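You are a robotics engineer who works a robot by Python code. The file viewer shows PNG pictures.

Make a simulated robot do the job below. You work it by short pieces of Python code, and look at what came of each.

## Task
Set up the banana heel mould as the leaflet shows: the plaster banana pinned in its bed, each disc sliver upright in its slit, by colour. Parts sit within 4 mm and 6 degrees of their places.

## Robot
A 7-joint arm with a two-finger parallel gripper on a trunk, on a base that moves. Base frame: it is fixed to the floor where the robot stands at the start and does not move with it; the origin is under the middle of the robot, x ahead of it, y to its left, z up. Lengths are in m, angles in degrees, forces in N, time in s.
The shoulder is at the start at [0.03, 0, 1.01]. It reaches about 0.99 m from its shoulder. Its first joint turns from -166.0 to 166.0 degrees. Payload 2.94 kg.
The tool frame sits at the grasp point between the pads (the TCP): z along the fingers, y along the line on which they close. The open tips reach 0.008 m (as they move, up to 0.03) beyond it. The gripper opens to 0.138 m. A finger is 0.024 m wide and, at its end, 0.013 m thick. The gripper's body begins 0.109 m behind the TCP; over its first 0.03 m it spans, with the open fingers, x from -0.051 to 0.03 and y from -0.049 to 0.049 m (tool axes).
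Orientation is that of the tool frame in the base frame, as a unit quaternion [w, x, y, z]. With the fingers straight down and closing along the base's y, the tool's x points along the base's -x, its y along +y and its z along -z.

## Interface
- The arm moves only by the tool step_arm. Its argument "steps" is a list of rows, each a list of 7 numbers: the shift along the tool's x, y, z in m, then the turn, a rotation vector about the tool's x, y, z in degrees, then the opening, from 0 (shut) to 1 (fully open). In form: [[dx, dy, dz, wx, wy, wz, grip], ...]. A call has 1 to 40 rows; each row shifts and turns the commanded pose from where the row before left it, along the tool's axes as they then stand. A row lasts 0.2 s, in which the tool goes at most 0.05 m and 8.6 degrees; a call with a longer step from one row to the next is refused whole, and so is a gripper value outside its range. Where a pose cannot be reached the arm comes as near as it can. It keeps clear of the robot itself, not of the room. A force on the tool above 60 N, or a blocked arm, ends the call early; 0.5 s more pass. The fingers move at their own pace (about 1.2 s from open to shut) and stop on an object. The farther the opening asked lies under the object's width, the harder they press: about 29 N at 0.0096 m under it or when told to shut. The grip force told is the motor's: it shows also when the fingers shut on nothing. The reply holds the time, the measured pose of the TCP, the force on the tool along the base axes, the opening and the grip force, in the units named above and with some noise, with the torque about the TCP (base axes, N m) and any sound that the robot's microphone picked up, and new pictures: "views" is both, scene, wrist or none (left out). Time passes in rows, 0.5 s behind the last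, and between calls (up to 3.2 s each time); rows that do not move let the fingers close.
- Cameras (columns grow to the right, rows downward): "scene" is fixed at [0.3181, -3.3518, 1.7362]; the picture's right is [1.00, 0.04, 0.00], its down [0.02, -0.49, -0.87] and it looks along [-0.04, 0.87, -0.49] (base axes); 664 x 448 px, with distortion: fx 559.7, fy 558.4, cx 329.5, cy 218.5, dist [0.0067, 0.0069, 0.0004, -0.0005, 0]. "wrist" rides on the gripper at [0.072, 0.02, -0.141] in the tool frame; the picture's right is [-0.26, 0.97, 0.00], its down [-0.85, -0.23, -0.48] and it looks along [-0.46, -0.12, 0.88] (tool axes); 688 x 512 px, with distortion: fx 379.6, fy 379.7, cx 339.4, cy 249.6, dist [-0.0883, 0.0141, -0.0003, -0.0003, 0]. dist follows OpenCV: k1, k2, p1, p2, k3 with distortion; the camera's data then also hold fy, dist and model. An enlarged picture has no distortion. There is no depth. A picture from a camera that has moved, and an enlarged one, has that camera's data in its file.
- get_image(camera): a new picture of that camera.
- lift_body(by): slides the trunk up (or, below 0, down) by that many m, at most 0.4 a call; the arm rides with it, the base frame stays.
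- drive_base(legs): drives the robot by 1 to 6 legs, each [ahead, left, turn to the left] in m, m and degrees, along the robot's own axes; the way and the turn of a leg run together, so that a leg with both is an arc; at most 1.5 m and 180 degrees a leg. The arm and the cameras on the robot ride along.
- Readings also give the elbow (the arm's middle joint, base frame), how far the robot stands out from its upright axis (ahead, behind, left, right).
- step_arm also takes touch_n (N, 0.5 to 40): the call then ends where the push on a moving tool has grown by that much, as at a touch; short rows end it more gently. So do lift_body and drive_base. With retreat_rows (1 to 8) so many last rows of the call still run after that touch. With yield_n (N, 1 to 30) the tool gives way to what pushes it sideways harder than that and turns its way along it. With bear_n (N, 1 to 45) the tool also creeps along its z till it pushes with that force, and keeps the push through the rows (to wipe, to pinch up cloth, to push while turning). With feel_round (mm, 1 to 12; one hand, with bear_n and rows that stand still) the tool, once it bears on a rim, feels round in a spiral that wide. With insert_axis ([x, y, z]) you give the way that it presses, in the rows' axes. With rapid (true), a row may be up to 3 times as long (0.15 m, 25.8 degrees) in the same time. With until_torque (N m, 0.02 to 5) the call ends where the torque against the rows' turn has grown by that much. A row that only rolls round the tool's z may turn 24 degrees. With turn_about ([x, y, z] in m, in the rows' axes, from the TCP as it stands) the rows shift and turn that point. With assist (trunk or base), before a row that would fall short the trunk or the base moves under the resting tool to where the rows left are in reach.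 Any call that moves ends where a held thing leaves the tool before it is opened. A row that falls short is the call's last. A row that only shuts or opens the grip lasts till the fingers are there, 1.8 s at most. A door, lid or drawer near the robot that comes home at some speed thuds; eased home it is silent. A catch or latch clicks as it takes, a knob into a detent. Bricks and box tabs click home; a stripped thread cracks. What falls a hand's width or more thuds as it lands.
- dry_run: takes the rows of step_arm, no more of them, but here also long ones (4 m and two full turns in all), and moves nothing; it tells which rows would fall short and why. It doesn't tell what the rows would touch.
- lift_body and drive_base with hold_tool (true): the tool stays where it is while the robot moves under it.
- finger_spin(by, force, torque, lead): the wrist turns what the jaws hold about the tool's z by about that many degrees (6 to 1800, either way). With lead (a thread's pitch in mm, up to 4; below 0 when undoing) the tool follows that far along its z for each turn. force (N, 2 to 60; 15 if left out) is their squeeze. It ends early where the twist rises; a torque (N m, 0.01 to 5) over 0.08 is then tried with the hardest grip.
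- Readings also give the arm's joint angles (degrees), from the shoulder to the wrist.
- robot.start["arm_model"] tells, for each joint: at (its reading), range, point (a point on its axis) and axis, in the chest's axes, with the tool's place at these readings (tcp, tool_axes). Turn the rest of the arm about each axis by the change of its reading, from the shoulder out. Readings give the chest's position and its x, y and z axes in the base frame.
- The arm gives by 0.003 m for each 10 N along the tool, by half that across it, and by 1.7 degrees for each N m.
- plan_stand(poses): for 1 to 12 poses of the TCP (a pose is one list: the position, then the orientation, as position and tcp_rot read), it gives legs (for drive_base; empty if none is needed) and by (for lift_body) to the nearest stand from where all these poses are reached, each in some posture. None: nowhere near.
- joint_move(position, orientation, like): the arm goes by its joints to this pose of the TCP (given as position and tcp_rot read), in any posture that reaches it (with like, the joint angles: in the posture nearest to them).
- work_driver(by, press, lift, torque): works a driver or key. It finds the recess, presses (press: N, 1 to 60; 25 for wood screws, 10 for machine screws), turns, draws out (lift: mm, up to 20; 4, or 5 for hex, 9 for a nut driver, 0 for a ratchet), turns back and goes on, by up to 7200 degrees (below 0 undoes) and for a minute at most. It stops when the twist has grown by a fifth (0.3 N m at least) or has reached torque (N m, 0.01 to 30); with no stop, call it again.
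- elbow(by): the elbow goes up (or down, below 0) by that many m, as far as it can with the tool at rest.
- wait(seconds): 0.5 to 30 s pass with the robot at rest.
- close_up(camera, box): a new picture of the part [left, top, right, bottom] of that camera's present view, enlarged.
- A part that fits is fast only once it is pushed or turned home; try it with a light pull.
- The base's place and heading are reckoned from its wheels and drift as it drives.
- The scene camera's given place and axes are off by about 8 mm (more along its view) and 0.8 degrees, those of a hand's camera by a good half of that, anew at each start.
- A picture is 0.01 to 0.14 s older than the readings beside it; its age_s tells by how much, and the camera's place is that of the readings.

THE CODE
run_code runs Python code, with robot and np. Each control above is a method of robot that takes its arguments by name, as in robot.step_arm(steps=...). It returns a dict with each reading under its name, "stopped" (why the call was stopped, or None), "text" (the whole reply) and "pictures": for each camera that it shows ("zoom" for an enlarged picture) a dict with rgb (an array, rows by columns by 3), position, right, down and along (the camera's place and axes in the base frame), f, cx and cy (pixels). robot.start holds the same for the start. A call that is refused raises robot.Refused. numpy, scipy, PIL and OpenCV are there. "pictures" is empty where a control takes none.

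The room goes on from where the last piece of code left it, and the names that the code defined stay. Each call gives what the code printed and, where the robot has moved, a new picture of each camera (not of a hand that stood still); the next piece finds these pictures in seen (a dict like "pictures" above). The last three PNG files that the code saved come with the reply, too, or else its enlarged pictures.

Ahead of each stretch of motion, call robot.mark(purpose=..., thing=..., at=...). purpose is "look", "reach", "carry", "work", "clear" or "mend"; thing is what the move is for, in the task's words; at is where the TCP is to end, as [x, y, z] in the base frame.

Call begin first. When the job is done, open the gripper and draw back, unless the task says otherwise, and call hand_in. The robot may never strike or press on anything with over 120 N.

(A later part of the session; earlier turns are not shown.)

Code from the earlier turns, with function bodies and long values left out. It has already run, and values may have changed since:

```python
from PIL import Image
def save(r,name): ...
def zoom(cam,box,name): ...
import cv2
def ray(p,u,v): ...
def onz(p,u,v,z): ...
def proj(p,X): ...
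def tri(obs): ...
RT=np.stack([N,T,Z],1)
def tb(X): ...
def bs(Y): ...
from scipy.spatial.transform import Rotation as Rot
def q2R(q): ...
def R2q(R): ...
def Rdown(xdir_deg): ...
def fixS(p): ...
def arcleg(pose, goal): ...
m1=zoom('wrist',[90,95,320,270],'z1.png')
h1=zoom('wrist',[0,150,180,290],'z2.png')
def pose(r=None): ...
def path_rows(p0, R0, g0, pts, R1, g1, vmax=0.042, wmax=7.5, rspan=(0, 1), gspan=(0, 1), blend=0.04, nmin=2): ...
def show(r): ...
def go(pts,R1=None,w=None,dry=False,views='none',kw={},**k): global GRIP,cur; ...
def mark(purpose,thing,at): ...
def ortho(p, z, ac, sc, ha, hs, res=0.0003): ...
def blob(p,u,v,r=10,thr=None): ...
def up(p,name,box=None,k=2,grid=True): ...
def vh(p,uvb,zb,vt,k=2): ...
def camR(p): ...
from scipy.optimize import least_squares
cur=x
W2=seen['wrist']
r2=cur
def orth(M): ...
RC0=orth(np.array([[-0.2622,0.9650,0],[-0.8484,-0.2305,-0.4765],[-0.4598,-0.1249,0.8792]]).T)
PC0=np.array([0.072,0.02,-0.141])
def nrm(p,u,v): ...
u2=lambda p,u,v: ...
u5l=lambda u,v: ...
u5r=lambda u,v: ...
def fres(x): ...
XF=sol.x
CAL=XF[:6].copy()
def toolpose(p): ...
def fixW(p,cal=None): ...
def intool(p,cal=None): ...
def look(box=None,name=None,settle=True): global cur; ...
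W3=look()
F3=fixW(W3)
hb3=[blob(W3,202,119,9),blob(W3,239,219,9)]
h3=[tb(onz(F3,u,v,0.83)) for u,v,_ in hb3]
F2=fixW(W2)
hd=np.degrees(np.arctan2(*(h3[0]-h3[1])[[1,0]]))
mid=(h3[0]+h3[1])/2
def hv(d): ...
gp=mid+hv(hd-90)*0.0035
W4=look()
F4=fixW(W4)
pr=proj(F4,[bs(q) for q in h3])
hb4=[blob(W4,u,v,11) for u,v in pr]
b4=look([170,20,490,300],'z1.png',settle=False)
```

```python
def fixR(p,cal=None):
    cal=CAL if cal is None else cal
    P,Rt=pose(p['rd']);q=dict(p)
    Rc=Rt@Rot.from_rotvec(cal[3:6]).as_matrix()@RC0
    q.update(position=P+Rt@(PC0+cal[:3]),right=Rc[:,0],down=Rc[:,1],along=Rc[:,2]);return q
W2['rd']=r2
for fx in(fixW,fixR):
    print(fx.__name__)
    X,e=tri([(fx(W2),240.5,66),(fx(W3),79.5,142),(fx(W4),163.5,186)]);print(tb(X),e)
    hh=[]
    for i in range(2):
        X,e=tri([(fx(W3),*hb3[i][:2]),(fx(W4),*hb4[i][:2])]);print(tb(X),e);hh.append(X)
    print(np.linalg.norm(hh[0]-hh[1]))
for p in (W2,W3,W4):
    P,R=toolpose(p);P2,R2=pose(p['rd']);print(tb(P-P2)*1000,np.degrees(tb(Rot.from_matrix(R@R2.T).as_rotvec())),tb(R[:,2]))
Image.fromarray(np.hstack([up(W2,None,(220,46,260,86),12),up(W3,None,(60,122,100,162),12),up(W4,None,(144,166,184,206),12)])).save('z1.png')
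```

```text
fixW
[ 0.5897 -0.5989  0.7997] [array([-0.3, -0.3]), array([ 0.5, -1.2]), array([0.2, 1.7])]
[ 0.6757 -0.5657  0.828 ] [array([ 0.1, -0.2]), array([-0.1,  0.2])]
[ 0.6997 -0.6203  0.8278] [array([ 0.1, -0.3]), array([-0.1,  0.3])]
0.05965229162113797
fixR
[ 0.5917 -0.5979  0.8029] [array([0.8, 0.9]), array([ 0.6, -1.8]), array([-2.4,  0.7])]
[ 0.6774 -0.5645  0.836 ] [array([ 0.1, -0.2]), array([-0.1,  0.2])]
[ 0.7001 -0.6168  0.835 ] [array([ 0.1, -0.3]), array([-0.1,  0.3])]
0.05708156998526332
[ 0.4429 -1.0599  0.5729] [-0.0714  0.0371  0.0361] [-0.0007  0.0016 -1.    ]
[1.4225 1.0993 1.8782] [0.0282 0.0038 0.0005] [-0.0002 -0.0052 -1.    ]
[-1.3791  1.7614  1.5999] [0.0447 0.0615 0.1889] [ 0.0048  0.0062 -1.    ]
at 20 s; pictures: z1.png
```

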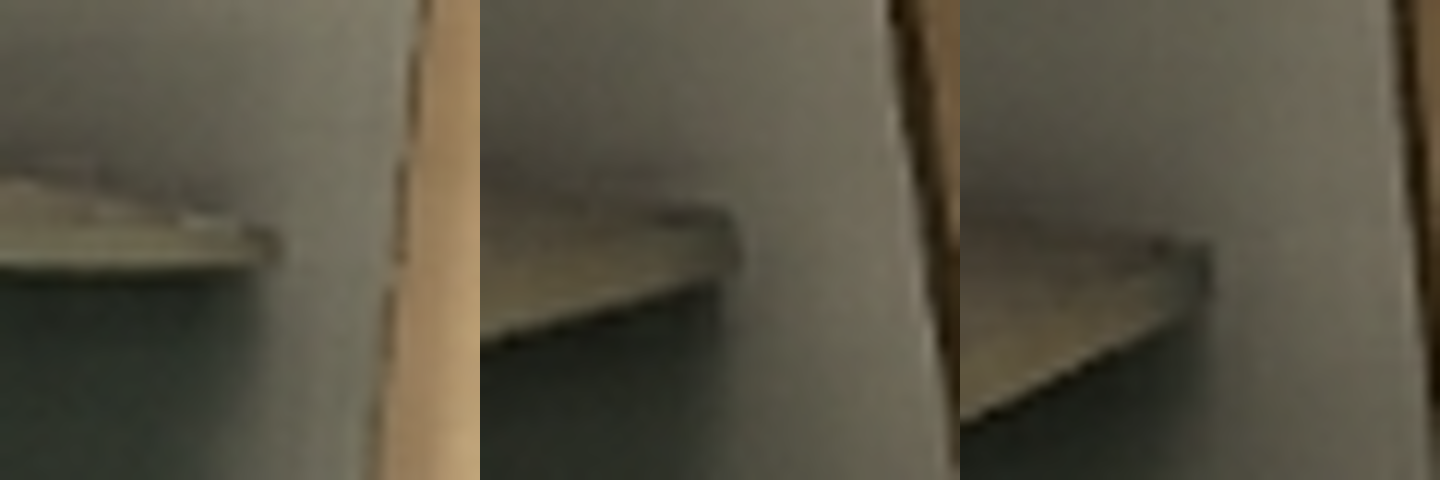

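```python
def two_holes(p,uvs,L=0.0585,up_=None):
    q=intool(p);Rt=toolpose(p)[1];n=Rt.T@np.array([0,0,-1.]) if up_ is None else up_
    D=[ray(q,u,v)[1] for u,v in uvs];D=[d/(d@n) for d in D];s=L/np.linalg.norm(D[0]-D[1]);return [q['position']+s*d for d in D]
hb4z=[blob(b4,313.5,278,15),blob(b4,366,451,14)]
ht=two_holes(b4,[x[:2] for x in hb4z]);print(ht)
P,R=pose();hw=[tb(P+R@x) for x in ht];print(hw)
hd=np.degrees(np.arctan2(*(hw[0]-hw[1])[[1,0]]));gp=(hw[0]+hw[1])/2+hv(hd-90)*0.0035;gp[2]=0.840;print(hd,gp)
go([gp],Rdown(hd),vmax=0.012,w=0.052)
W5=look(settle=False)
cur=robot.step_arm(steps=[[0,0,0,0,0,0,0.027/0.138]]);GRIP=0.027/0.138;show(cur)
b5=look([170,60,490,360],'z1.png',settle=False)
```

```text
[array([ 0.0293, -0.0044,  0.0446]), array([-0.0292, -0.0047,  0.0444])]
[array([ 0.6774, -0.5665,  0.8297]), array([ 0.7008, -0.6201,  0.8298])]
113.58759091436066 [ 0.6923 -0.5919  0.84  ]
t 21.6 stop None pos [ 0.6918 -0.5903  0.842 ] xhead 113.44 z [ 0.  0. -1.] F [-0.6 -0.5 -0.4] M [-0.01 -0.02  0.  ] w 0.0528 0.0
   q [-7.0, 65.0, 7.5, 69.6, -9.5, 46.0, 83.9] elbow [ 0.4266 -0.6711  1.3328]
   > joints allow a turn about the tool's z of: [120.0, -280.0]
t 22.3 stop None pos [ 0.692  -0.5898  0.8422] xhead 113.55 z [-0.0032 -0.0083 -1.    ] F [0.5 0.3 0.6] M [-0.03 -0.02  0.04] w 0.0347 21.4
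   q [-7.3, 65.2, 7.3, 69.1, -9.6, 46.6, 84.2] elbow [ 0.4255 -0.6666  1.3279]
   > mean force: [-0.16, 0.27, 0.21]
   > joints allow a turn about the tool's z of: [120.0, -280.0]
at 22 s; pictures: scene, wrist, z1.png
```

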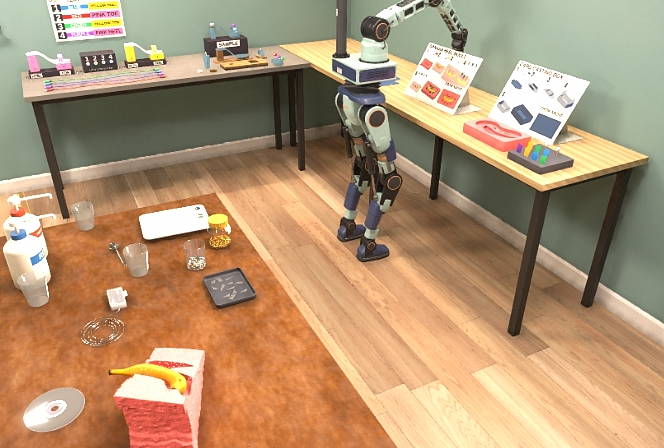

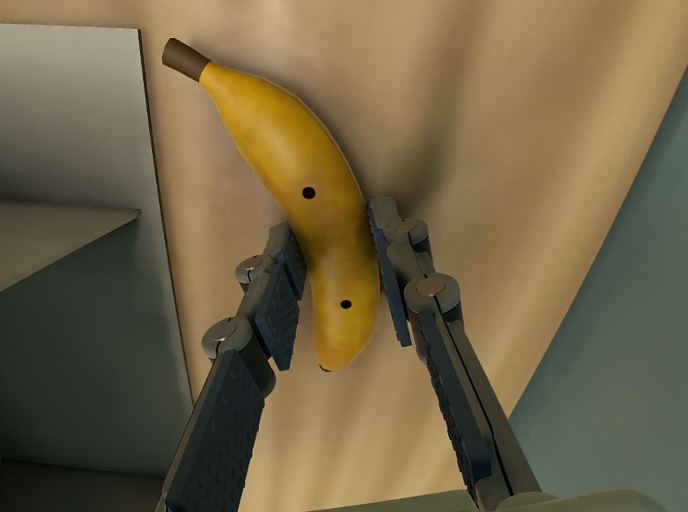

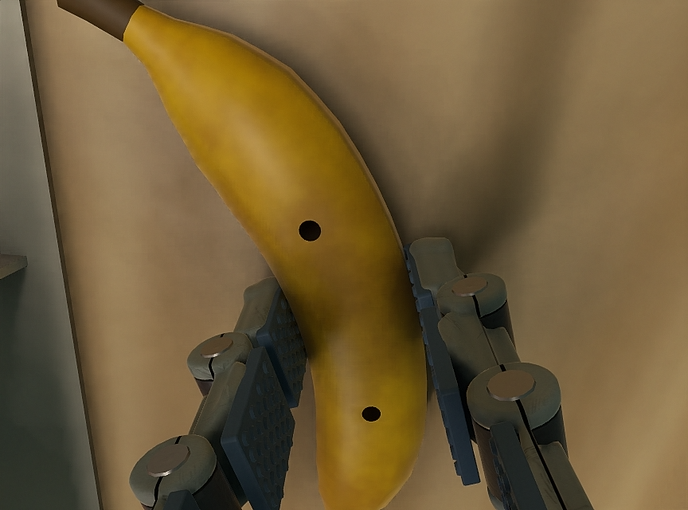

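```python
hb5=[blob(b5,310,230,17),blob(b5,371,414,15)]
ht5=two_holes(b5,[x[:2] for x in hb5]);print(ht5,hb5)
def onplane(p,u,v,ax,val):
    o,d=ray(p,u,v);return o+d*(val-o[ax])/d[ax]
q=intool(b5)
print('pins',onplane(q,217,345,0,0.01304),onplane(q,470,285.5,0,0.01304),'tip = z+0.0362')
print('holes before',two_holes(W5,[blob(W5,u,v,12)[:2] for u,v in[(308,193),(346,304)]]))
print(cur['text'])
print(tb(toolpose(W5)[0]),tb(toolpose(b5)[0]),tb(toolpose(W5)[1][:,2]),tb(toolpose(b5)[1][:,2]))
up(b5,'z1.png',(200,200,500,450),4)
```

```text
[array([ 0.029 , -0.0036,  0.0103]), array([-0.0295, -0.0032,  0.0105])] [(np.float64(309.4456165624927), np.float64(230.36050375258498), np.float64(21.193180601077675)), (np.float64(370.801989696216), np.float64(413.53519275182094), np.float64(16.602902199168756))]
pins [ 0.013  -0.0305 -0.0073] [ 0.013   0.0308 -0.0079] tip = z+0.0362
holes before [array([ 0.0295, -0.0037,  0.0103]), array([-0.029 , -0.0035,  0.0103])]
time_s: 22.3
position: [0.8912, -0.1804, 0.8422]
tcp_rot: [0.002, 0.321, 0.947, -0.004]
ft_force: [0.3, 0.5, 0.6]
mean force: [-0.16, 0.27, 0.21]
ft_torque: [-0.02, -0.03, 0.04]
width: 0.0347
grip_force: 21.4
joint angles: [-7.3, 65.2, 7.3, 69.1, -9.6, 46.6, 84.2]
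elbow: [0.6953, -0.3767, 1.3279]
joints allow a turn about the tool's z of: [120.0, -280.0]
trunk travel left (down, up): [-0.43, 0.024]
robot x, y, heading: [0.4, -0.5996, 29.7]
stands out: [0.689, 0.283, 0.283, 0.283]
chest position: [0.4012, -0.5993, 1.2081]
chest axes: [[0.8691, 0.4946, 0.0], [-0.4946, 0.8691, -0.0001], [0.0, 0.0001, 1.0]]
[ 0.6917 -0.5902  0.8428] [ 0.6914 -0.5908  0.8415] [ 0.0011  0.0015 -1.    ] [-0.0032 -0.006  -1.    ]
at 22 s; pictures: z1.png
```

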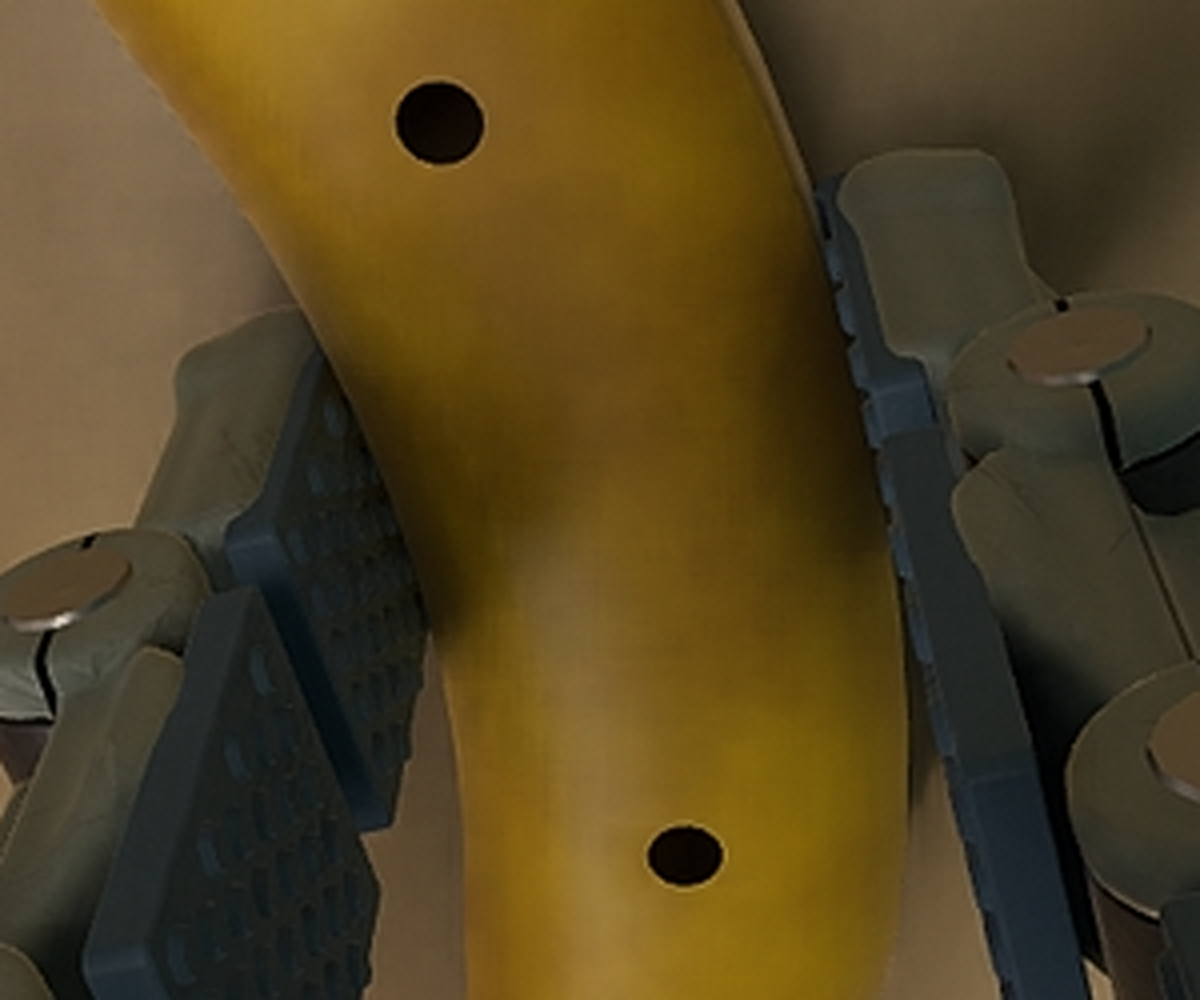

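```python
mark('carry','plaster banana',[0.405,-1.28,0.863])
p0=tb(cur['position'])
go([[p0[0],p0[1],0.90],[0.71,-0.595,1.17],[0.567,-0.62,1.17]],Rdown(180),vmax=0.03,blend=[0.04,0.06],rspan=(0.6,1))
W6=look(settle=False)
print(two_holes(W6,[blob(W6,u,v,12)[:2] for u,v in[(308,193),(346,304)]]))
```

```text
t 26.8 stop None pos [ 0.5671 -0.6249  1.1692] xhead 180.07 z [-0.0014  0.0024 -1.    ] F [-0.9  0.4 -1.8] M [-0.03 -0.04  0.01] w 0.0347 21.0
   q [9.4, 20.2, 25.2, 93.2, -8.9, 68.6, 18.2] elbow [ 0.2477 -0.7244  1.5366]
   > joints allow a turn about the tool's z of: [160.0, -230.0]
[array([ 0.027 , -0.0049,  0.0168]), array([-0.0315, -0.0039,  0.0167])]
at 27 s; pictures: scene, wrist
```

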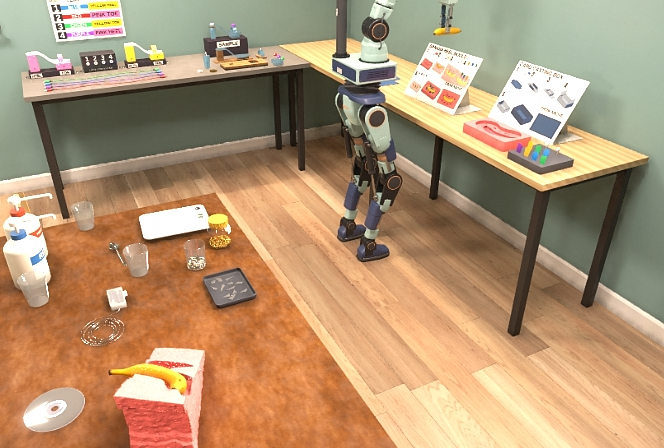

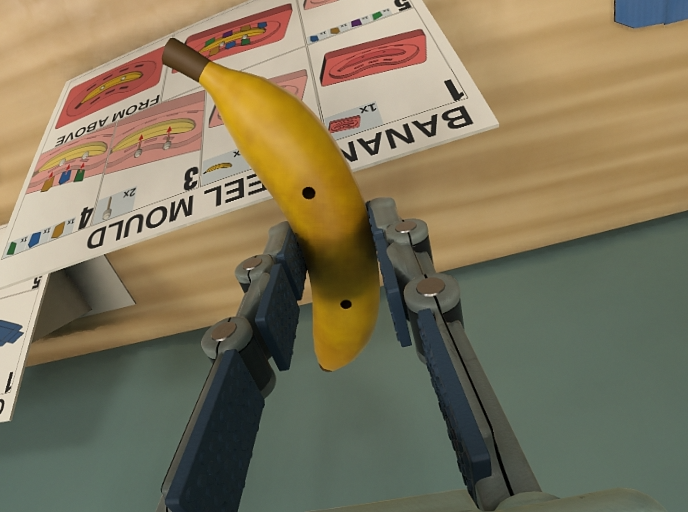

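```python
def hole(p,u,v,r=10):
    im=p['rgb'].astype(float)[...,0];u0,v0=int(round(u)),int(round(v))
    c=im[v0-r:v0+r+1,u0-r:u0+r+1]
    k=4;cc=cv2.resize(c,None,fx=k,fy=k,interpolation=cv2.INTER_CUBIC)
    lo=np.percentile(c,3);hi=np.median(np.r_[c[0],c[-1],c[:,0],c[:,-1]])
    n,lab,st,ce=cv2.connectedComponentsWithStats((cc<0.5*(lo+hi)).astype(np.uint8))
    i=1+np.argmin([np.hypot(*(ce[j]-cc.shape[0]/2))+(1000 if st[j,4]<60 else 0) for j in range(1,n)])
    cn=max(cv2.findContours((lab==i).astype(np.uint8),cv2.RETR_EXTERNAL,cv2.CHAIN_APPROX_NONE)[0],key=len)
    (x,y),(d1,d2),_=cv2.fitEllipse(cn)
    return u0-r+(x+.5)/k-.5,v0-r+(y+.5)/k-.5,max(d1,d2)/k
for p in(W5,W6):
    hs=[hole(p,u,v,11) for u,v in[(308,193),(346,304)]];print(np.round(hs,2),two_holes(p,[x[:2] for x in hs]))
l4=look([0,110,170,270],'z1.png',settle=False)
G=bs([-0.10,-1.38,0]);leg=arcleg(cur['robot x, y, heading'],[G[0],G[1],cur['robot x, y, heading'][2]]);print(leg)
cur=robot.drive_base(legs=[leg]);show(cur)
V1=look()
```

```text
[[308.08 191.93  12.76]
 [344.89 303.98  10.73]] [array([ 0.0294, -0.0037,  0.0104]), array([-0.0291, -0.0035,  0.0103])]
[[308.31 192.53  12.91]
 [345.51 303.63  10.91]] [array([ 0.0288, -0.0039,  0.0115]), array([-0.0297, -0.0034,  0.0114])]
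[-0.16722758630189116, -0.6596603866177965, 0.0]
t 33.0 stop None pos [ 0.4088 -1.2775  1.167 ] xhead 180.66 z [-0.0053  0.0034 -1.    ] F [-0.   0.4 -1.3] M [0.03 0.01 0.02] w 0.0347 21.5
   q [9.3, 20.3, 25.2, 93.1, -8.9, 68.7, 18.3] elbow [ 0.0867 -1.3802  1.5352]
at 34 s; pictures: scene, wrist, z1.png
```

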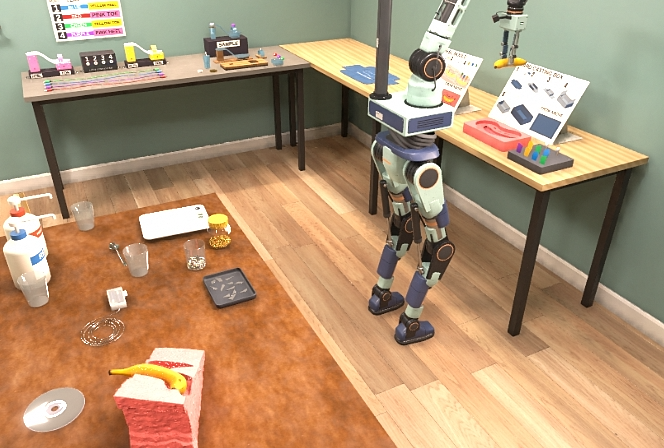

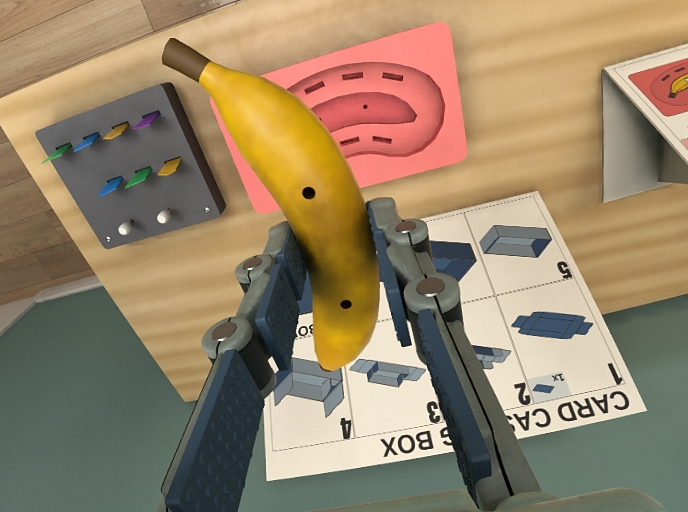

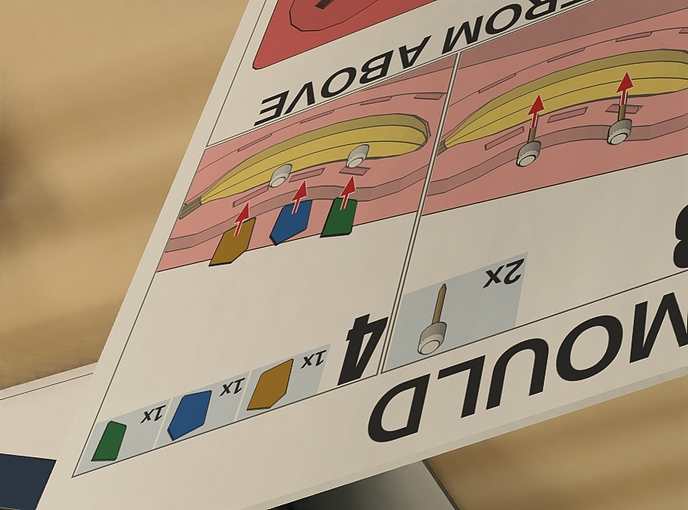

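```python
v1m=look([290,15,480,185],None,settle=False)
v1h=look([25,75,235,255],None,settle=False)
v1h2=look([35,100,195,210],None,settle=False)
v1p=look([95,175,225,255],None,settle=False)
v1b=look([170,60,490,360],None,settle=False)
sbn=fixS(zoom('scene',[485,35,540,78],'z3.png'))
up(v1m,'z1.png');up(v1h,'z2.png')
hs=[hole(v1b,310,230,17),hole(v1b,371,414,15)];print(np.round(hs,2),two_holes(v1b,[x[:2] for x in hs]))
hs=[hole(b5,310,230,17),hole(b5,371,414,15)];print(np.round(hs,2),two_holes(b5,[x[:2] for x in hs]))
show(cur)
```

```text
[[309.37 230.36  21.69]
 [370.8  413.52  18.31]] [array([ 0.0287, -0.0038,  0.0112]), array([-0.0298, -0.0032,  0.0109])]
[[309.46 230.32  21.76]
 [370.8  413.52  18.27]] [array([ 0.029 , -0.0036,  0.0103]), array([-0.0295, -0.0032,  0.0105])]
t 33.5 stop None pos [ 0.4084 -1.2774  1.1671] xhead 180.66 z [-0.0029  0.0049 -1.    ] F [-0.7 -0.3 -1.3] M [ 0.   -0.01  0.02] w 0.0347 21.7
   q [9.3, 20.3, 25.2, 93.1, -8.9, 68.7, 18.4] elbow [ 0.0867 -1.3802  1.5352]
   > mean force: [-0.18, 0.11, -1.19]
at 34 s; pictures: z3.png, z1.png, z2.png
```

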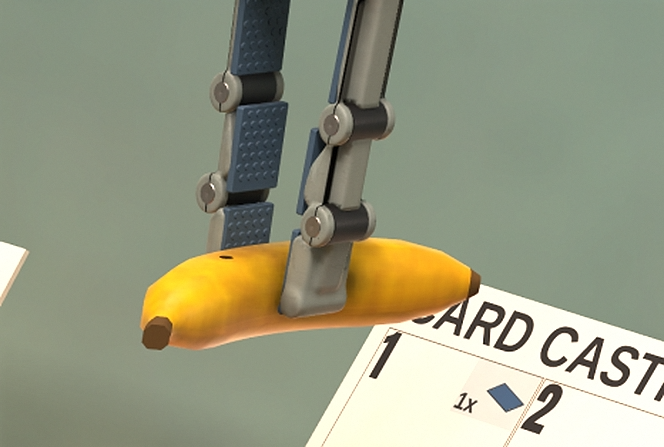

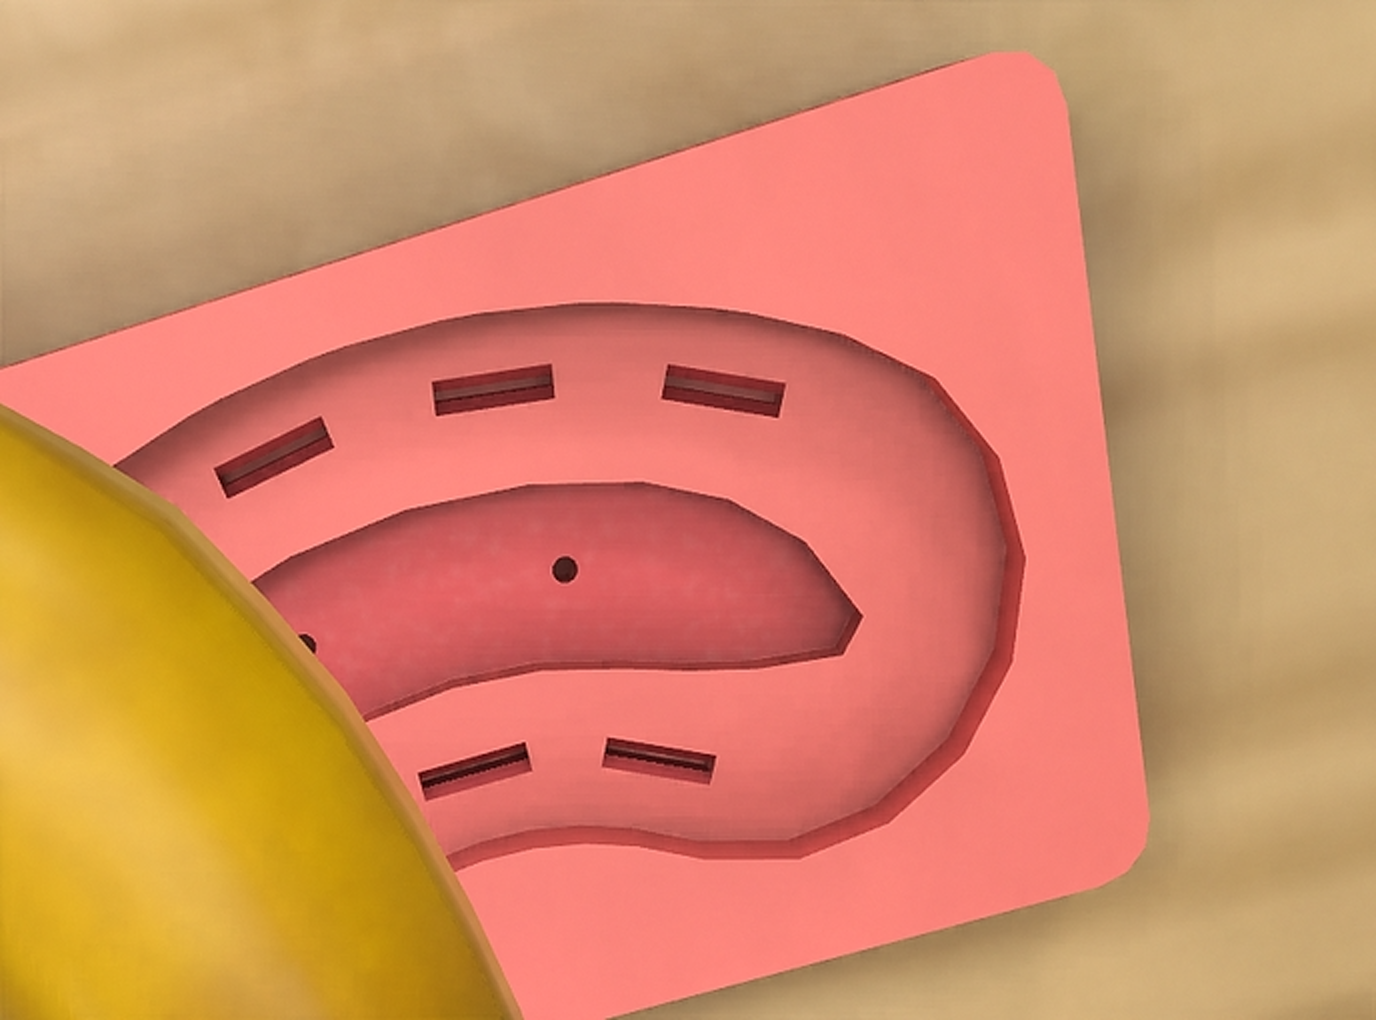

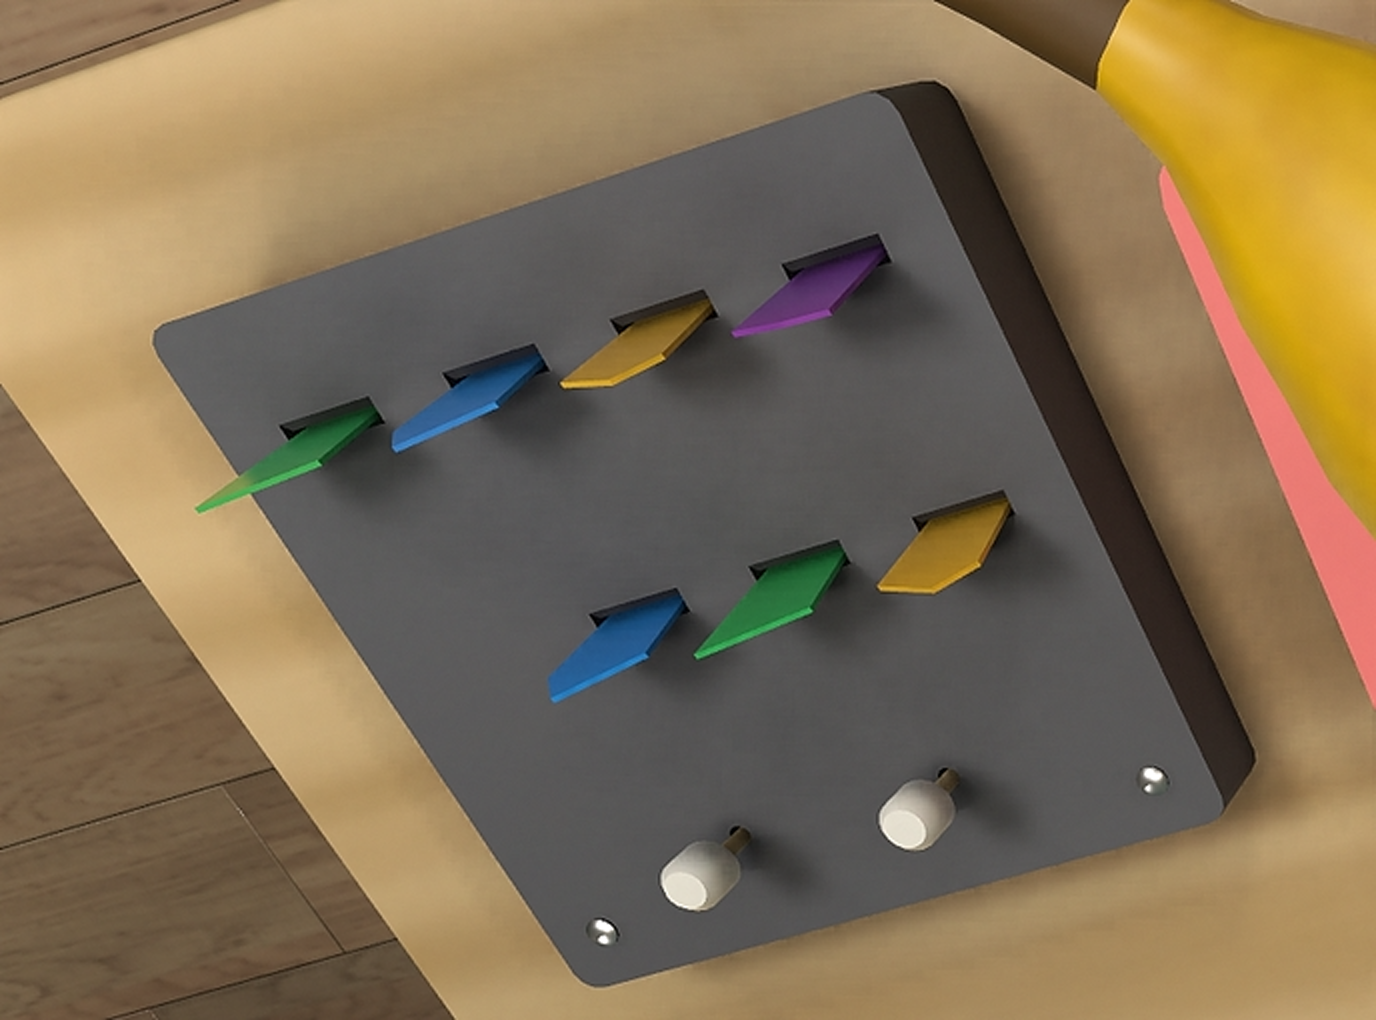

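```python
HT=np.array([[0.0290,-0.0036,0.0104],[-0.0295,-0.0032,0.0104]])
Fm=fixW(v1m)
hA=tb(onz(Fm,*hole(v1m,282,284,11)[:2],0.821));hB=tb(onz(Fm,150.7,322.7,0.821));print(hA,hB,np.linalg.norm(hA-hB))
hd=np.degrees(np.arctan2(*(hB-hA)[[1,0]]))%360;mid=(hA+hB)/2;print(hd,mid)
tp=mid+hv(hd-90)*0.0034;tp[2]=0.97
go([tp],Rdown(hd),vmax=0.03)
V2=look()
```

```text
[ 0.4022 -1.2391  0.821 ] [ 0.4034 -1.2976  0.821 ] 0.05849330617164734
271.1102745929634 [ 0.4028 -1.2683  0.821 ]
t 37.0 stop None pos [ 0.3998 -1.2674  0.9706] xhead 270.84 z [ 0.0014 -0.0062 -1.    ] F [-0.  -0.1 -1.4] M [ 0.01 -0.02  0.02] w 0.0347 21.7
   q [15.2, 39.0, 35.2, 106.6, -31.7, 44.4, -52.5] elbow [ 0.1804 -1.4179  1.4716]
   > joints allow a turn about the tool's z of: [300.0, -140.0]
at 38 s; pictures: scene, wrist
```

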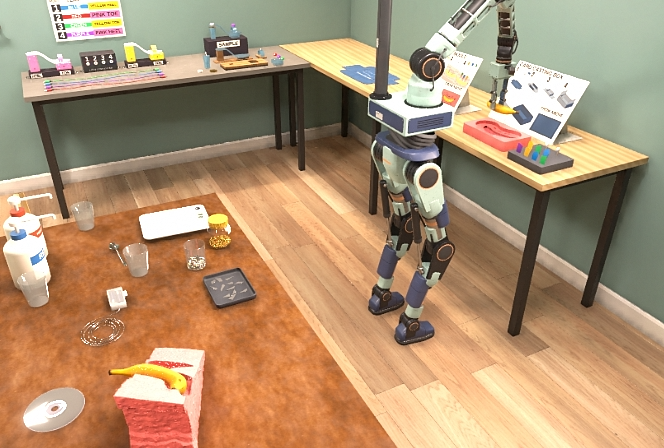

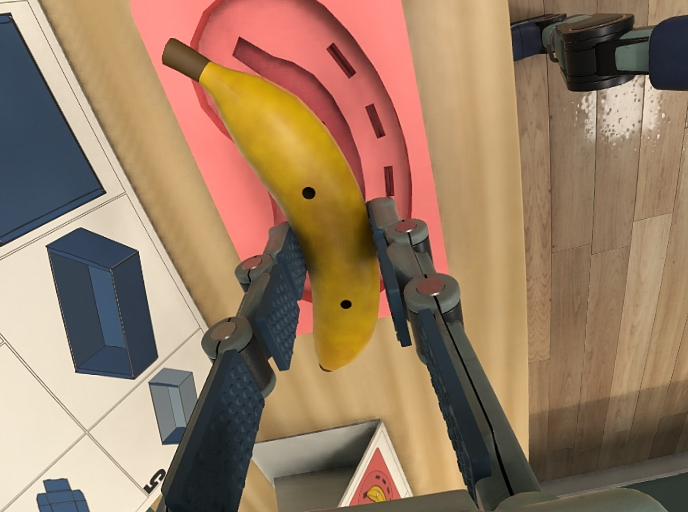

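```python
v2m=look([170,0,450,210],None,settle=False)
up(v2m,'z1.png');up(m1,'z2.png')
```

```text
at 38 s; pictures: z1.png, z2.png
```

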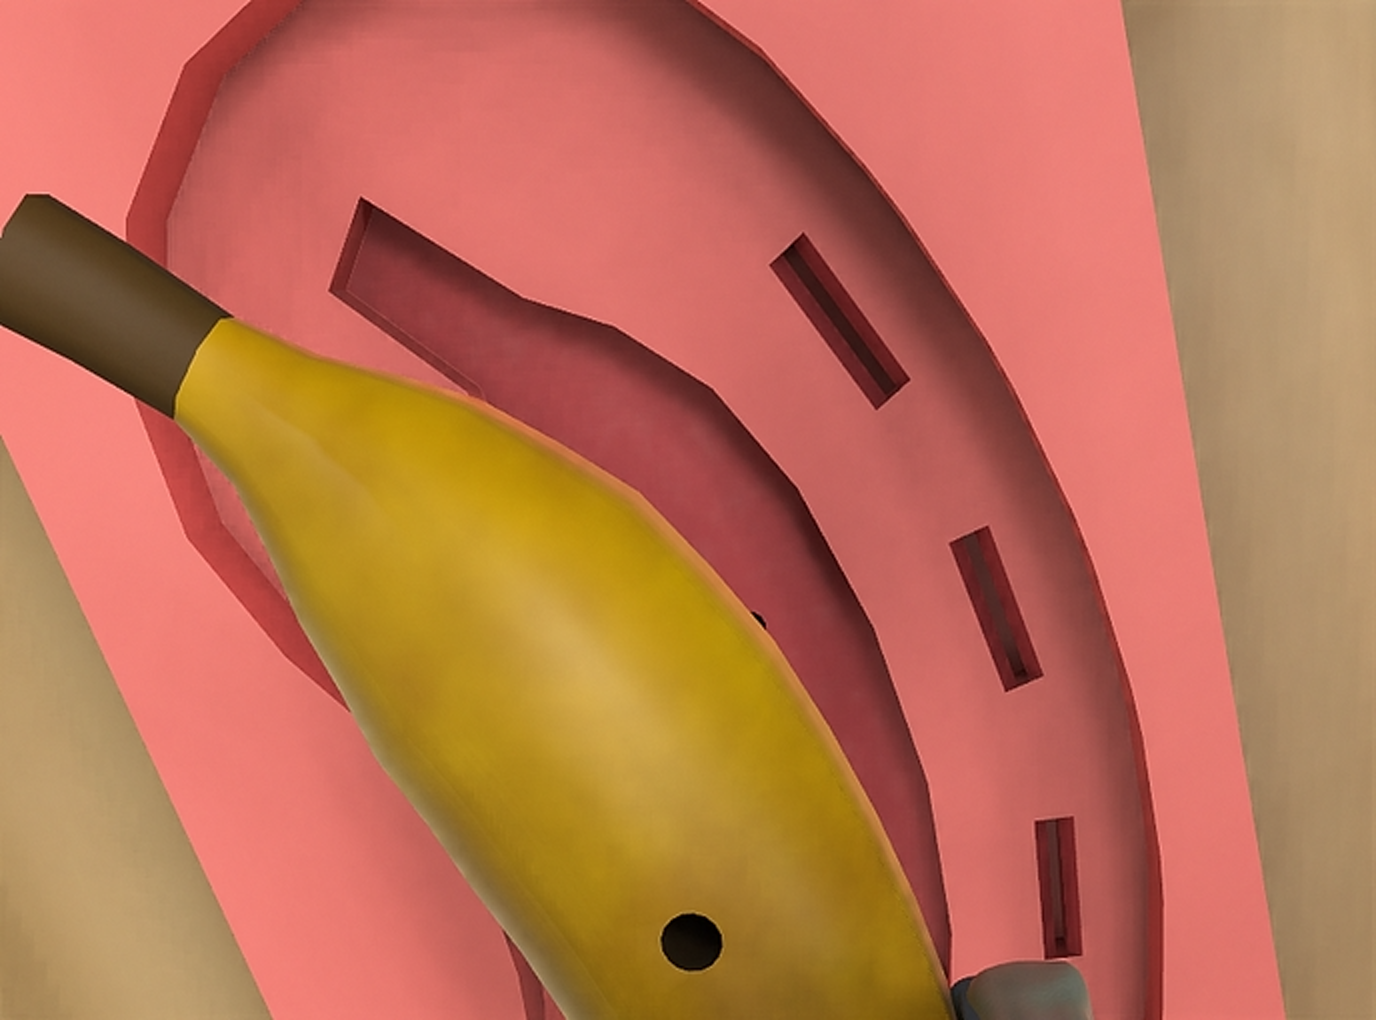

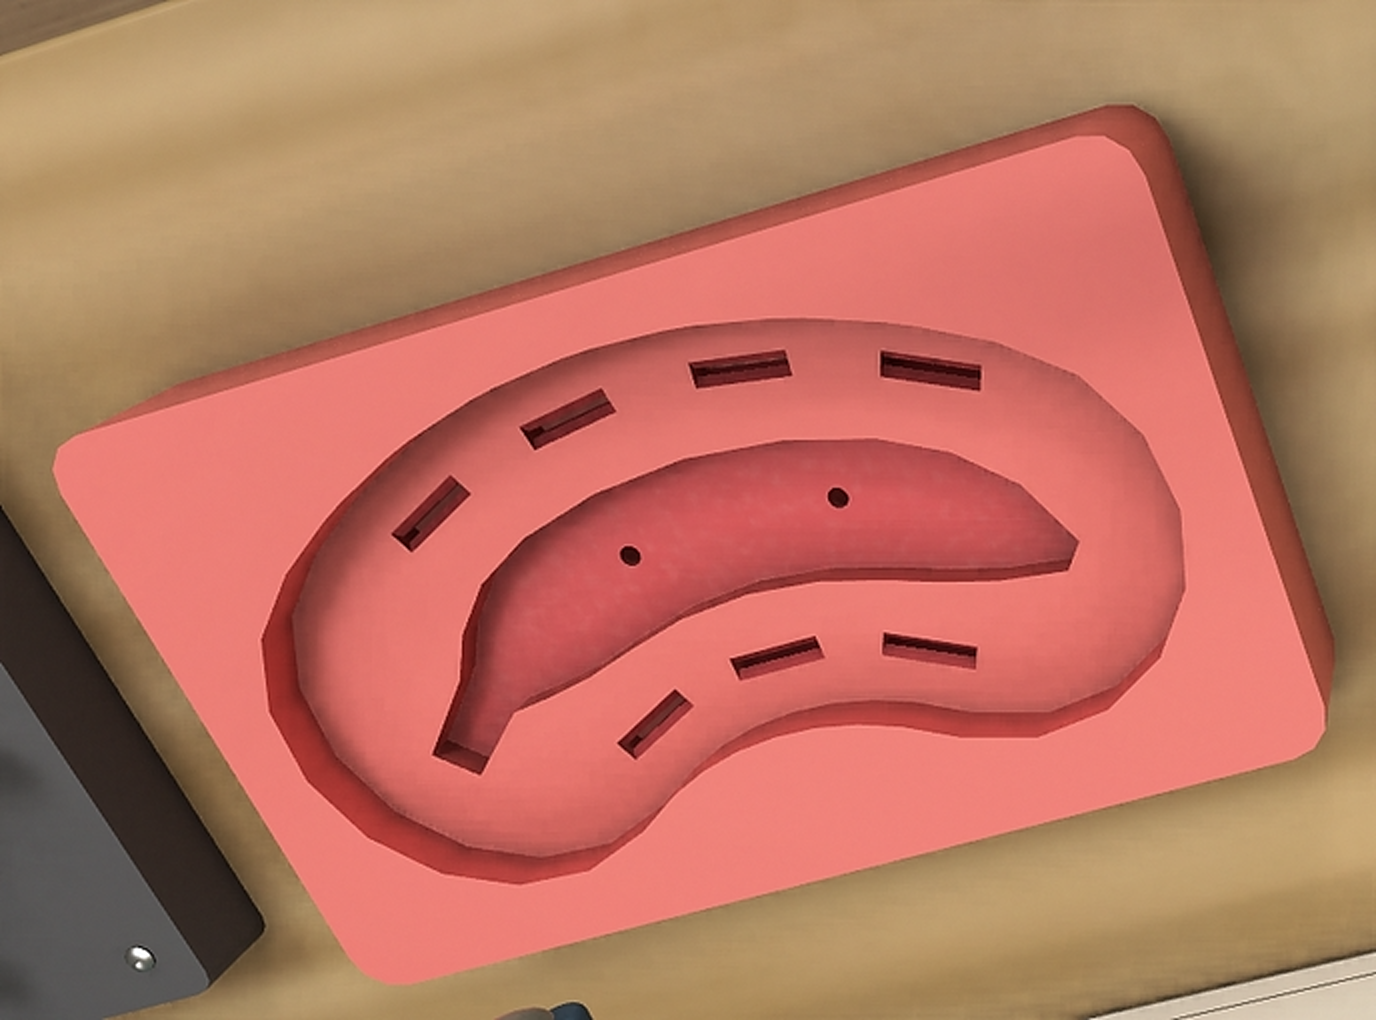

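```python
def pk(p,k,**d):
    out=[]
    for n,v in d.items():
        if isinstance(v,list):
            for c,uv in zip(('LN','LF','RN','RF'),v):
                if uv: out.append((n,c,nrm(p,(uv[0]+.5)/k-.5,(uv[1]+.5)/k-.5),0.8/k/p['f']*(1 if k>1 else 0.7)))
        else: out.append((n,None,nrm(p,(v[0]+.5)/k-.5,(v[1]+.5)/k-.5),0.8/k/p['f']))
    return out
OB=[dict(p=m1,free=True,o=pk(m1,2,O1=[(981,365),(981,391),(881,351),(881,376)],O2=[(785,350),(792,375),(689,364),(696,388)],O3=[(602,389),(616,411),(520,428),(535,450)],O4=[(452,476),(470,494),(392,534),(411,552)],I1=[(977,647),(976,669),(884,633),(883,655)],I2=[(815,636),(824,657),(730,659),(740,680)],I3=[(675,689),(692,706),(618,742),(636,759)],SN=(433,755),SF=(482,774),BN=(1078,542),BF=(1068,570),HA=(837.7,497.3),HB=(629.9,555.3))
 +pk(h1,1,K1=[(234,120),(242,134),(183,136)],K2=[(143,148),(152,161),(93,163)],K3=[(54,174),(63,187),(6,189)],K5=[(321,248),(329,260),(273,263)],K6=[(233,273),(242,285),(186,287)],K7=[(148,297),(157,309),(101,311)])),
 dict(p=v1m,free=False,o=pk(v1m,2,O1=[(786,383),(781,418),(667,365),(662,399)],O2=[(552,364),(555,398),(432,382),(436,417)],O3=[(322,417),(334,448),(214,468),(227,498)],I1=[(716,755),(711,785),(607,738),(602,767)],I2=[(526,742),(531,770),(418,773),(424,801)],BN=(863,616),BF=(843,655),HA=(564.7,569.3))
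 +pk(v1h,2,K1=[(879,234),(891,261),(782,265)],K2=[(705,290),(719,316),(610,321)],K3=[(535,344),(550,370),(443,374)],K4=[(369,397),(385,423),(279,426)],K5=[(1004,490),(1015,513),(913,519)],K6=[(838,540),(851,563),(749,568)],K7=[(677,589),(690,611),(589,616)])),
 dict(p=v2m,free=False,o=pk(v2m,2,O4=[(910,380),(877,410),(804,233),(769,264)],O3=[(1043,675),(1006,692),(988,526),(949,544)],O2=[(1082,955),(1045,959),(1073,817),(1035,821)],SN=(360,197),SF=(329,290)))]
SL=['O1','O2','O3','O4','I1','I2','I3'];KL=['K%d'%i for i in range(1,8)];PL=['SN','SF','BN','BF','HA','HB']
def campose(p,d,cal):
    P,Rt=toolpose(p);P=tb(P)+d[:3];Rt=Rot.from_rotvec(d[3:6]).as_matrix()@RT.T@Rt
    return P+Rt@(PC0+cal[:3]),Rt@Rot.from_rotvec(cal[3:6]).as_matrix()@RC0
def mpoint(M,n,c):
    if c is None: return np.r_[M[n],M['zf'][0]-(M['db'][0] if n[0]=='H' else 0)]
    a_,s_,an=M[n];L,W=M['KW'] if n[0]=='K' else M['LW'];z=M['zk'][0] if n[0]=='K' else M['zf'][0]
    e=(1 if c[0]=='L' else -1)*L/2;f_=(1 if c[1]=='F' else -1)*W/2
    return np.array([a_+f_*np.cos(an)-e*np.sin(an),s_+f_*np.sin(an)+e*np.cos(an),z])
M={'zf':np.array([0.831]),'zk':np.array([0.832]),'db':np.array([0.0095]),'LW':np.array([0.0245,0.0065]),'KW':np.array([0.0245,0.0065])}
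for n in SL+KL+PL:
    pts=[]
    for ob in OB:
        c,Rc=campose(ob['p'],np.zeros(6),CAL)
        for nn,cc,xy,sg in ob['o']:
            if nn==n: d=Rc@np.r_[xy,1];pts.append((c+d*(0.831-c[2])/d[2])[:2])
    M[n]=np.r_[np.mean(pts,0),0] if n not in PL else np.mean(pts,0)
def BA(M,OB,XF):
    keys=list(M);sz=[len(M[k]) for k in keys];x0=np.r_[XF,np.concatenate([M[k] for k in keys]),np.concatenate([ob.get('d',np.zeros(6)) for ob in OB])]
    def un(x):
        i=len(XF);m={}
        for k,s in zip(keys,sz): m[k]=x[i:i+s];i+=s
        return x[:len(XF)],m,x[i:].reshape(-1,6)
    def res(x):
        xf,m,D=un(x);out=list(fres(xf)*0.7)
        for ob,d in zip(OB,D):
            c,Rc=campose(ob['p'],d,xf[:6])
            for n,cc,xy,sg in ob['o']:
                q=Rc.T@(mpoint(m,n,cc)-c);out+=list((q[:2]/q[2]-xy)/sg)
            out+=list(d/(np.array([.03,.03,.001,.0015,.0015,.03]) if ob['free'] else np.array([.0007,.0007,.0007,.0015,.0015,.0015])))
        out+=[(m['db'][0]-0.0095)/0.0005,(m['zk'][0]-m['zf'][0]-0.001)/0.0006]
        return np.array(out)
    s=least_squares(res,x0,x_scale=0.001,loss='soft_l1',f_scale=2);xf,m,D=un(s.x)
    for ob,d in zip(OB,D): ob['d']=d
    print('rms',np.sqrt(np.mean(s.fun**2)),'max',abs(s.fun).max(),'cal',xf[:8]*1000);print(D*1000)
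    return m,xf
M,XF=BA(M,OB,XF);CAL=XF[:6].copy()
for k,v in M.items(): print(k,v[:2],np.degrees(v[2:]).round(2))
for ob in OB[1:]:
    p=ob['p'];P,R=toolpose(p);P2,R2=pose(p['rd']);print('reading - cam',tb(P2-P)*1000,tb(Rot.from_matrix(R2@R.T).as_rotvec())*1000)
```

```text
rms 0.5974250048108781 max 2.2646326428307875 cal [  6.7015   2.3423   5.3301  -0.2174 -10.6211  -1.7892  25.7196   7.7028]
[[-1.156   4.9959  0.0906 -0.0987 -0.1439  5.917 ]
 [-0.019   0.148  -0.1425 -0.6225  0.0532 -0.6415]
 [ 0.0196 -0.1508  0.0976  0.1544 -0.0016  0.6205]]
zf [0.8335] []
zk [0.8349] []
db [0.0096] []
LW [0.024  0.0062] []
KW [0.0241 0.0059] []
O1 [ 0.3763 -1.2018] [-22.43]
O2 [ 0.3646 -1.2464] [-6.66]
O3 [ 0.3656 -1.2924] [9.26]
O4 [ 0.3793 -1.3363] [25.07]
I1 [ 0.4447 -1.2288] [-23.45]
I2 [ 0.4367 -1.268 ] [1.26]
I3 [ 0.4462 -1.3067] [26.35]
K1 [ 0.3427 -1.4918] [1.32]
K2 [ 0.3438 -1.5353] [1.41]
K3 [ 0.3447 -1.5786] [1.55]
K4 [ 0.3457 -1.6222] [1.09]
K5 [ 0.4021 -1.4904] [2.45]
K6 [ 0.4032 -1.5341] [1.95]
K7 [ 0.4042 -1.5776] [1.66]
SN [ 0.4398 -1.3676] []
SF [ 0.4483 -1.358 ] []
BN [ 0.426  -1.1815] []
BF [ 0.4326 -1.1867] []
HA [ 0.4026 -1.2397] []
HB [ 0.4038 -1.2975] []
reading - cam [ 0.3871 -0.2449 -1.3172] [ 0.3991 -1.2549 -0.2181]
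reading - cam [ 0.4603 -0.6505 -1.406 ] [-0.8978  3.0828 -0.6902]
at 38 s; pictures: none, as the robot has not moved
```

```python
LH=np.linalg.norm(M['HA']-M['HB'])
hs=[hole(b5,310,230,17),hole(b5,371,414,15)];HT=np.array(two_holes(b5,[x[:2] for x in hs],L=LH));print(LH,HT)
def now():
    p=robot.get_image(camera='wrist')['pictures']['wrist'];P,R=toolpose(p);return tb(P),RT.T@R
def head(R): return np.degrees(np.arctan2(R[1,0],R[0,0]))%360
def Rd(h): return RT.T@Rdown(h)
CMD=[np.array(tp),Rd(hd)]
LOG=[]
def run(rows,**kw):
    global cur,GRIP
    cur=robot.step_arm(steps=rows,**kw);GRIP=rows[-1][6]
    P,R=now()
    if cur['stopped'] is None and not any(k in kw for k in('bear_n','yield_n')):
        for r_ in rows:
            CMD[0]=CMD[0]+CMD[1]@np.array(r_[:3]);CMD[1]=CMD[1]@Rot.from_rotvec(np.radians(r_[3:6])).as_matrix()
    else: CMD[0]=P.copy();CMD[1]=R.copy()
    show(cur);print('   cam',P,'head %.2f'%head(R),R[:,2],' minus cmd (mm)',((P-CMD[0])*1000).round(1),np.degrees(Rot.from_matrix(R@CMD[1].T).as_rotvec()).round(2))
    LOG.append((CMD[0].copy(),CMD[1].copy(),P,R,cur));return cur
def mv(pts,R1=None,w=None,dry=False,kw={},pre=[],post=[],**k):
    # absolute, on the commanded pose, in table axes
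    R1=CMD[1] if R1 is None else R1;g1=GRIP if w is None else w/0.138
    g0=pre[-1][6] if pre else GRIP
    if pre and w is None: g1=g0
    rows=list(pre)+path_rows(CMD[0],CMD[1],g0,pts,R1,g1,**k)+list(post)
    if dry: print(len(rows),robot.dry_run(steps=rows)['text']);return
    return run(rows,**kw)
hdM=270+1.3
ah=np.degrees(np.arctan2(*(HT[0]-HT[1])[[1,0]]));Rb=Rd(hdM+ah)
tgtB=np.r_[(M['HA']+M['HB'])/2,M['zf'][0]-0.0096+0.0315]-Rb@HT.mean(0);print(ah,tgtB,Rb@(HT[0]-HT[1]),M['HB']-M['HA'],now())
mv([tgtB+[0,0,0.016]],Rb,vmax=0.02)
V3=look();print(now())
v3m=look([150,20,490,280],None,settle=False);up(v3m,'z1.png')
```

```text
0.057854553604492535 [[ 0.0298 -0.0032  0.0083]
 [-0.028  -0.0028  0.0085]]
-0.3649447669564193 [ 0.4002 -1.2678  0.8638] [ 0.0013 -0.0578  0.0002] [ 0.0012 -0.0578] (array([ 0.3993, -1.2668,  0.9723]), array([[ 0.0154, -0.9999,  0.0045],
       [-0.9999, -0.0154, -0.0053],
       [ 0.0053, -0.0044, -1.    ]]))
t 39.4 stop None pos [ 0.3998 -1.2688  0.8796] xhead 270.74 z [ 0.0031 -0.0051 -1.    ] F [ 1.   0.  -1.5] M [ 0.01 -0.    0.  ] w 0.0347 22.1
   q [10.6, 49.0, 28.9, 105.9, -39.7, 35.4, -46.3] elbow [ 0.2221 -1.4068  1.4248]
   > joints allow a turn about the tool's z of: [300.0, -140.0]
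   cam [ 0.4013 -1.2673  0.8811] head 270.92 [ 0.0029 -0.0066 -1.    ]  minus cmd (mm) [1.1 0.5 1.3] [-0.38 -0.17 -0.02]
(array([ 0.4012, -1.2673,  0.8813]), array([[ 0.0159, -0.9999,  0.0027],
       [-0.9999, -0.0159, -0.0066],
       [ 0.0066, -0.0026, -1.    ]]))
at 40 s; pictures: scene, wrist, z1.png
```

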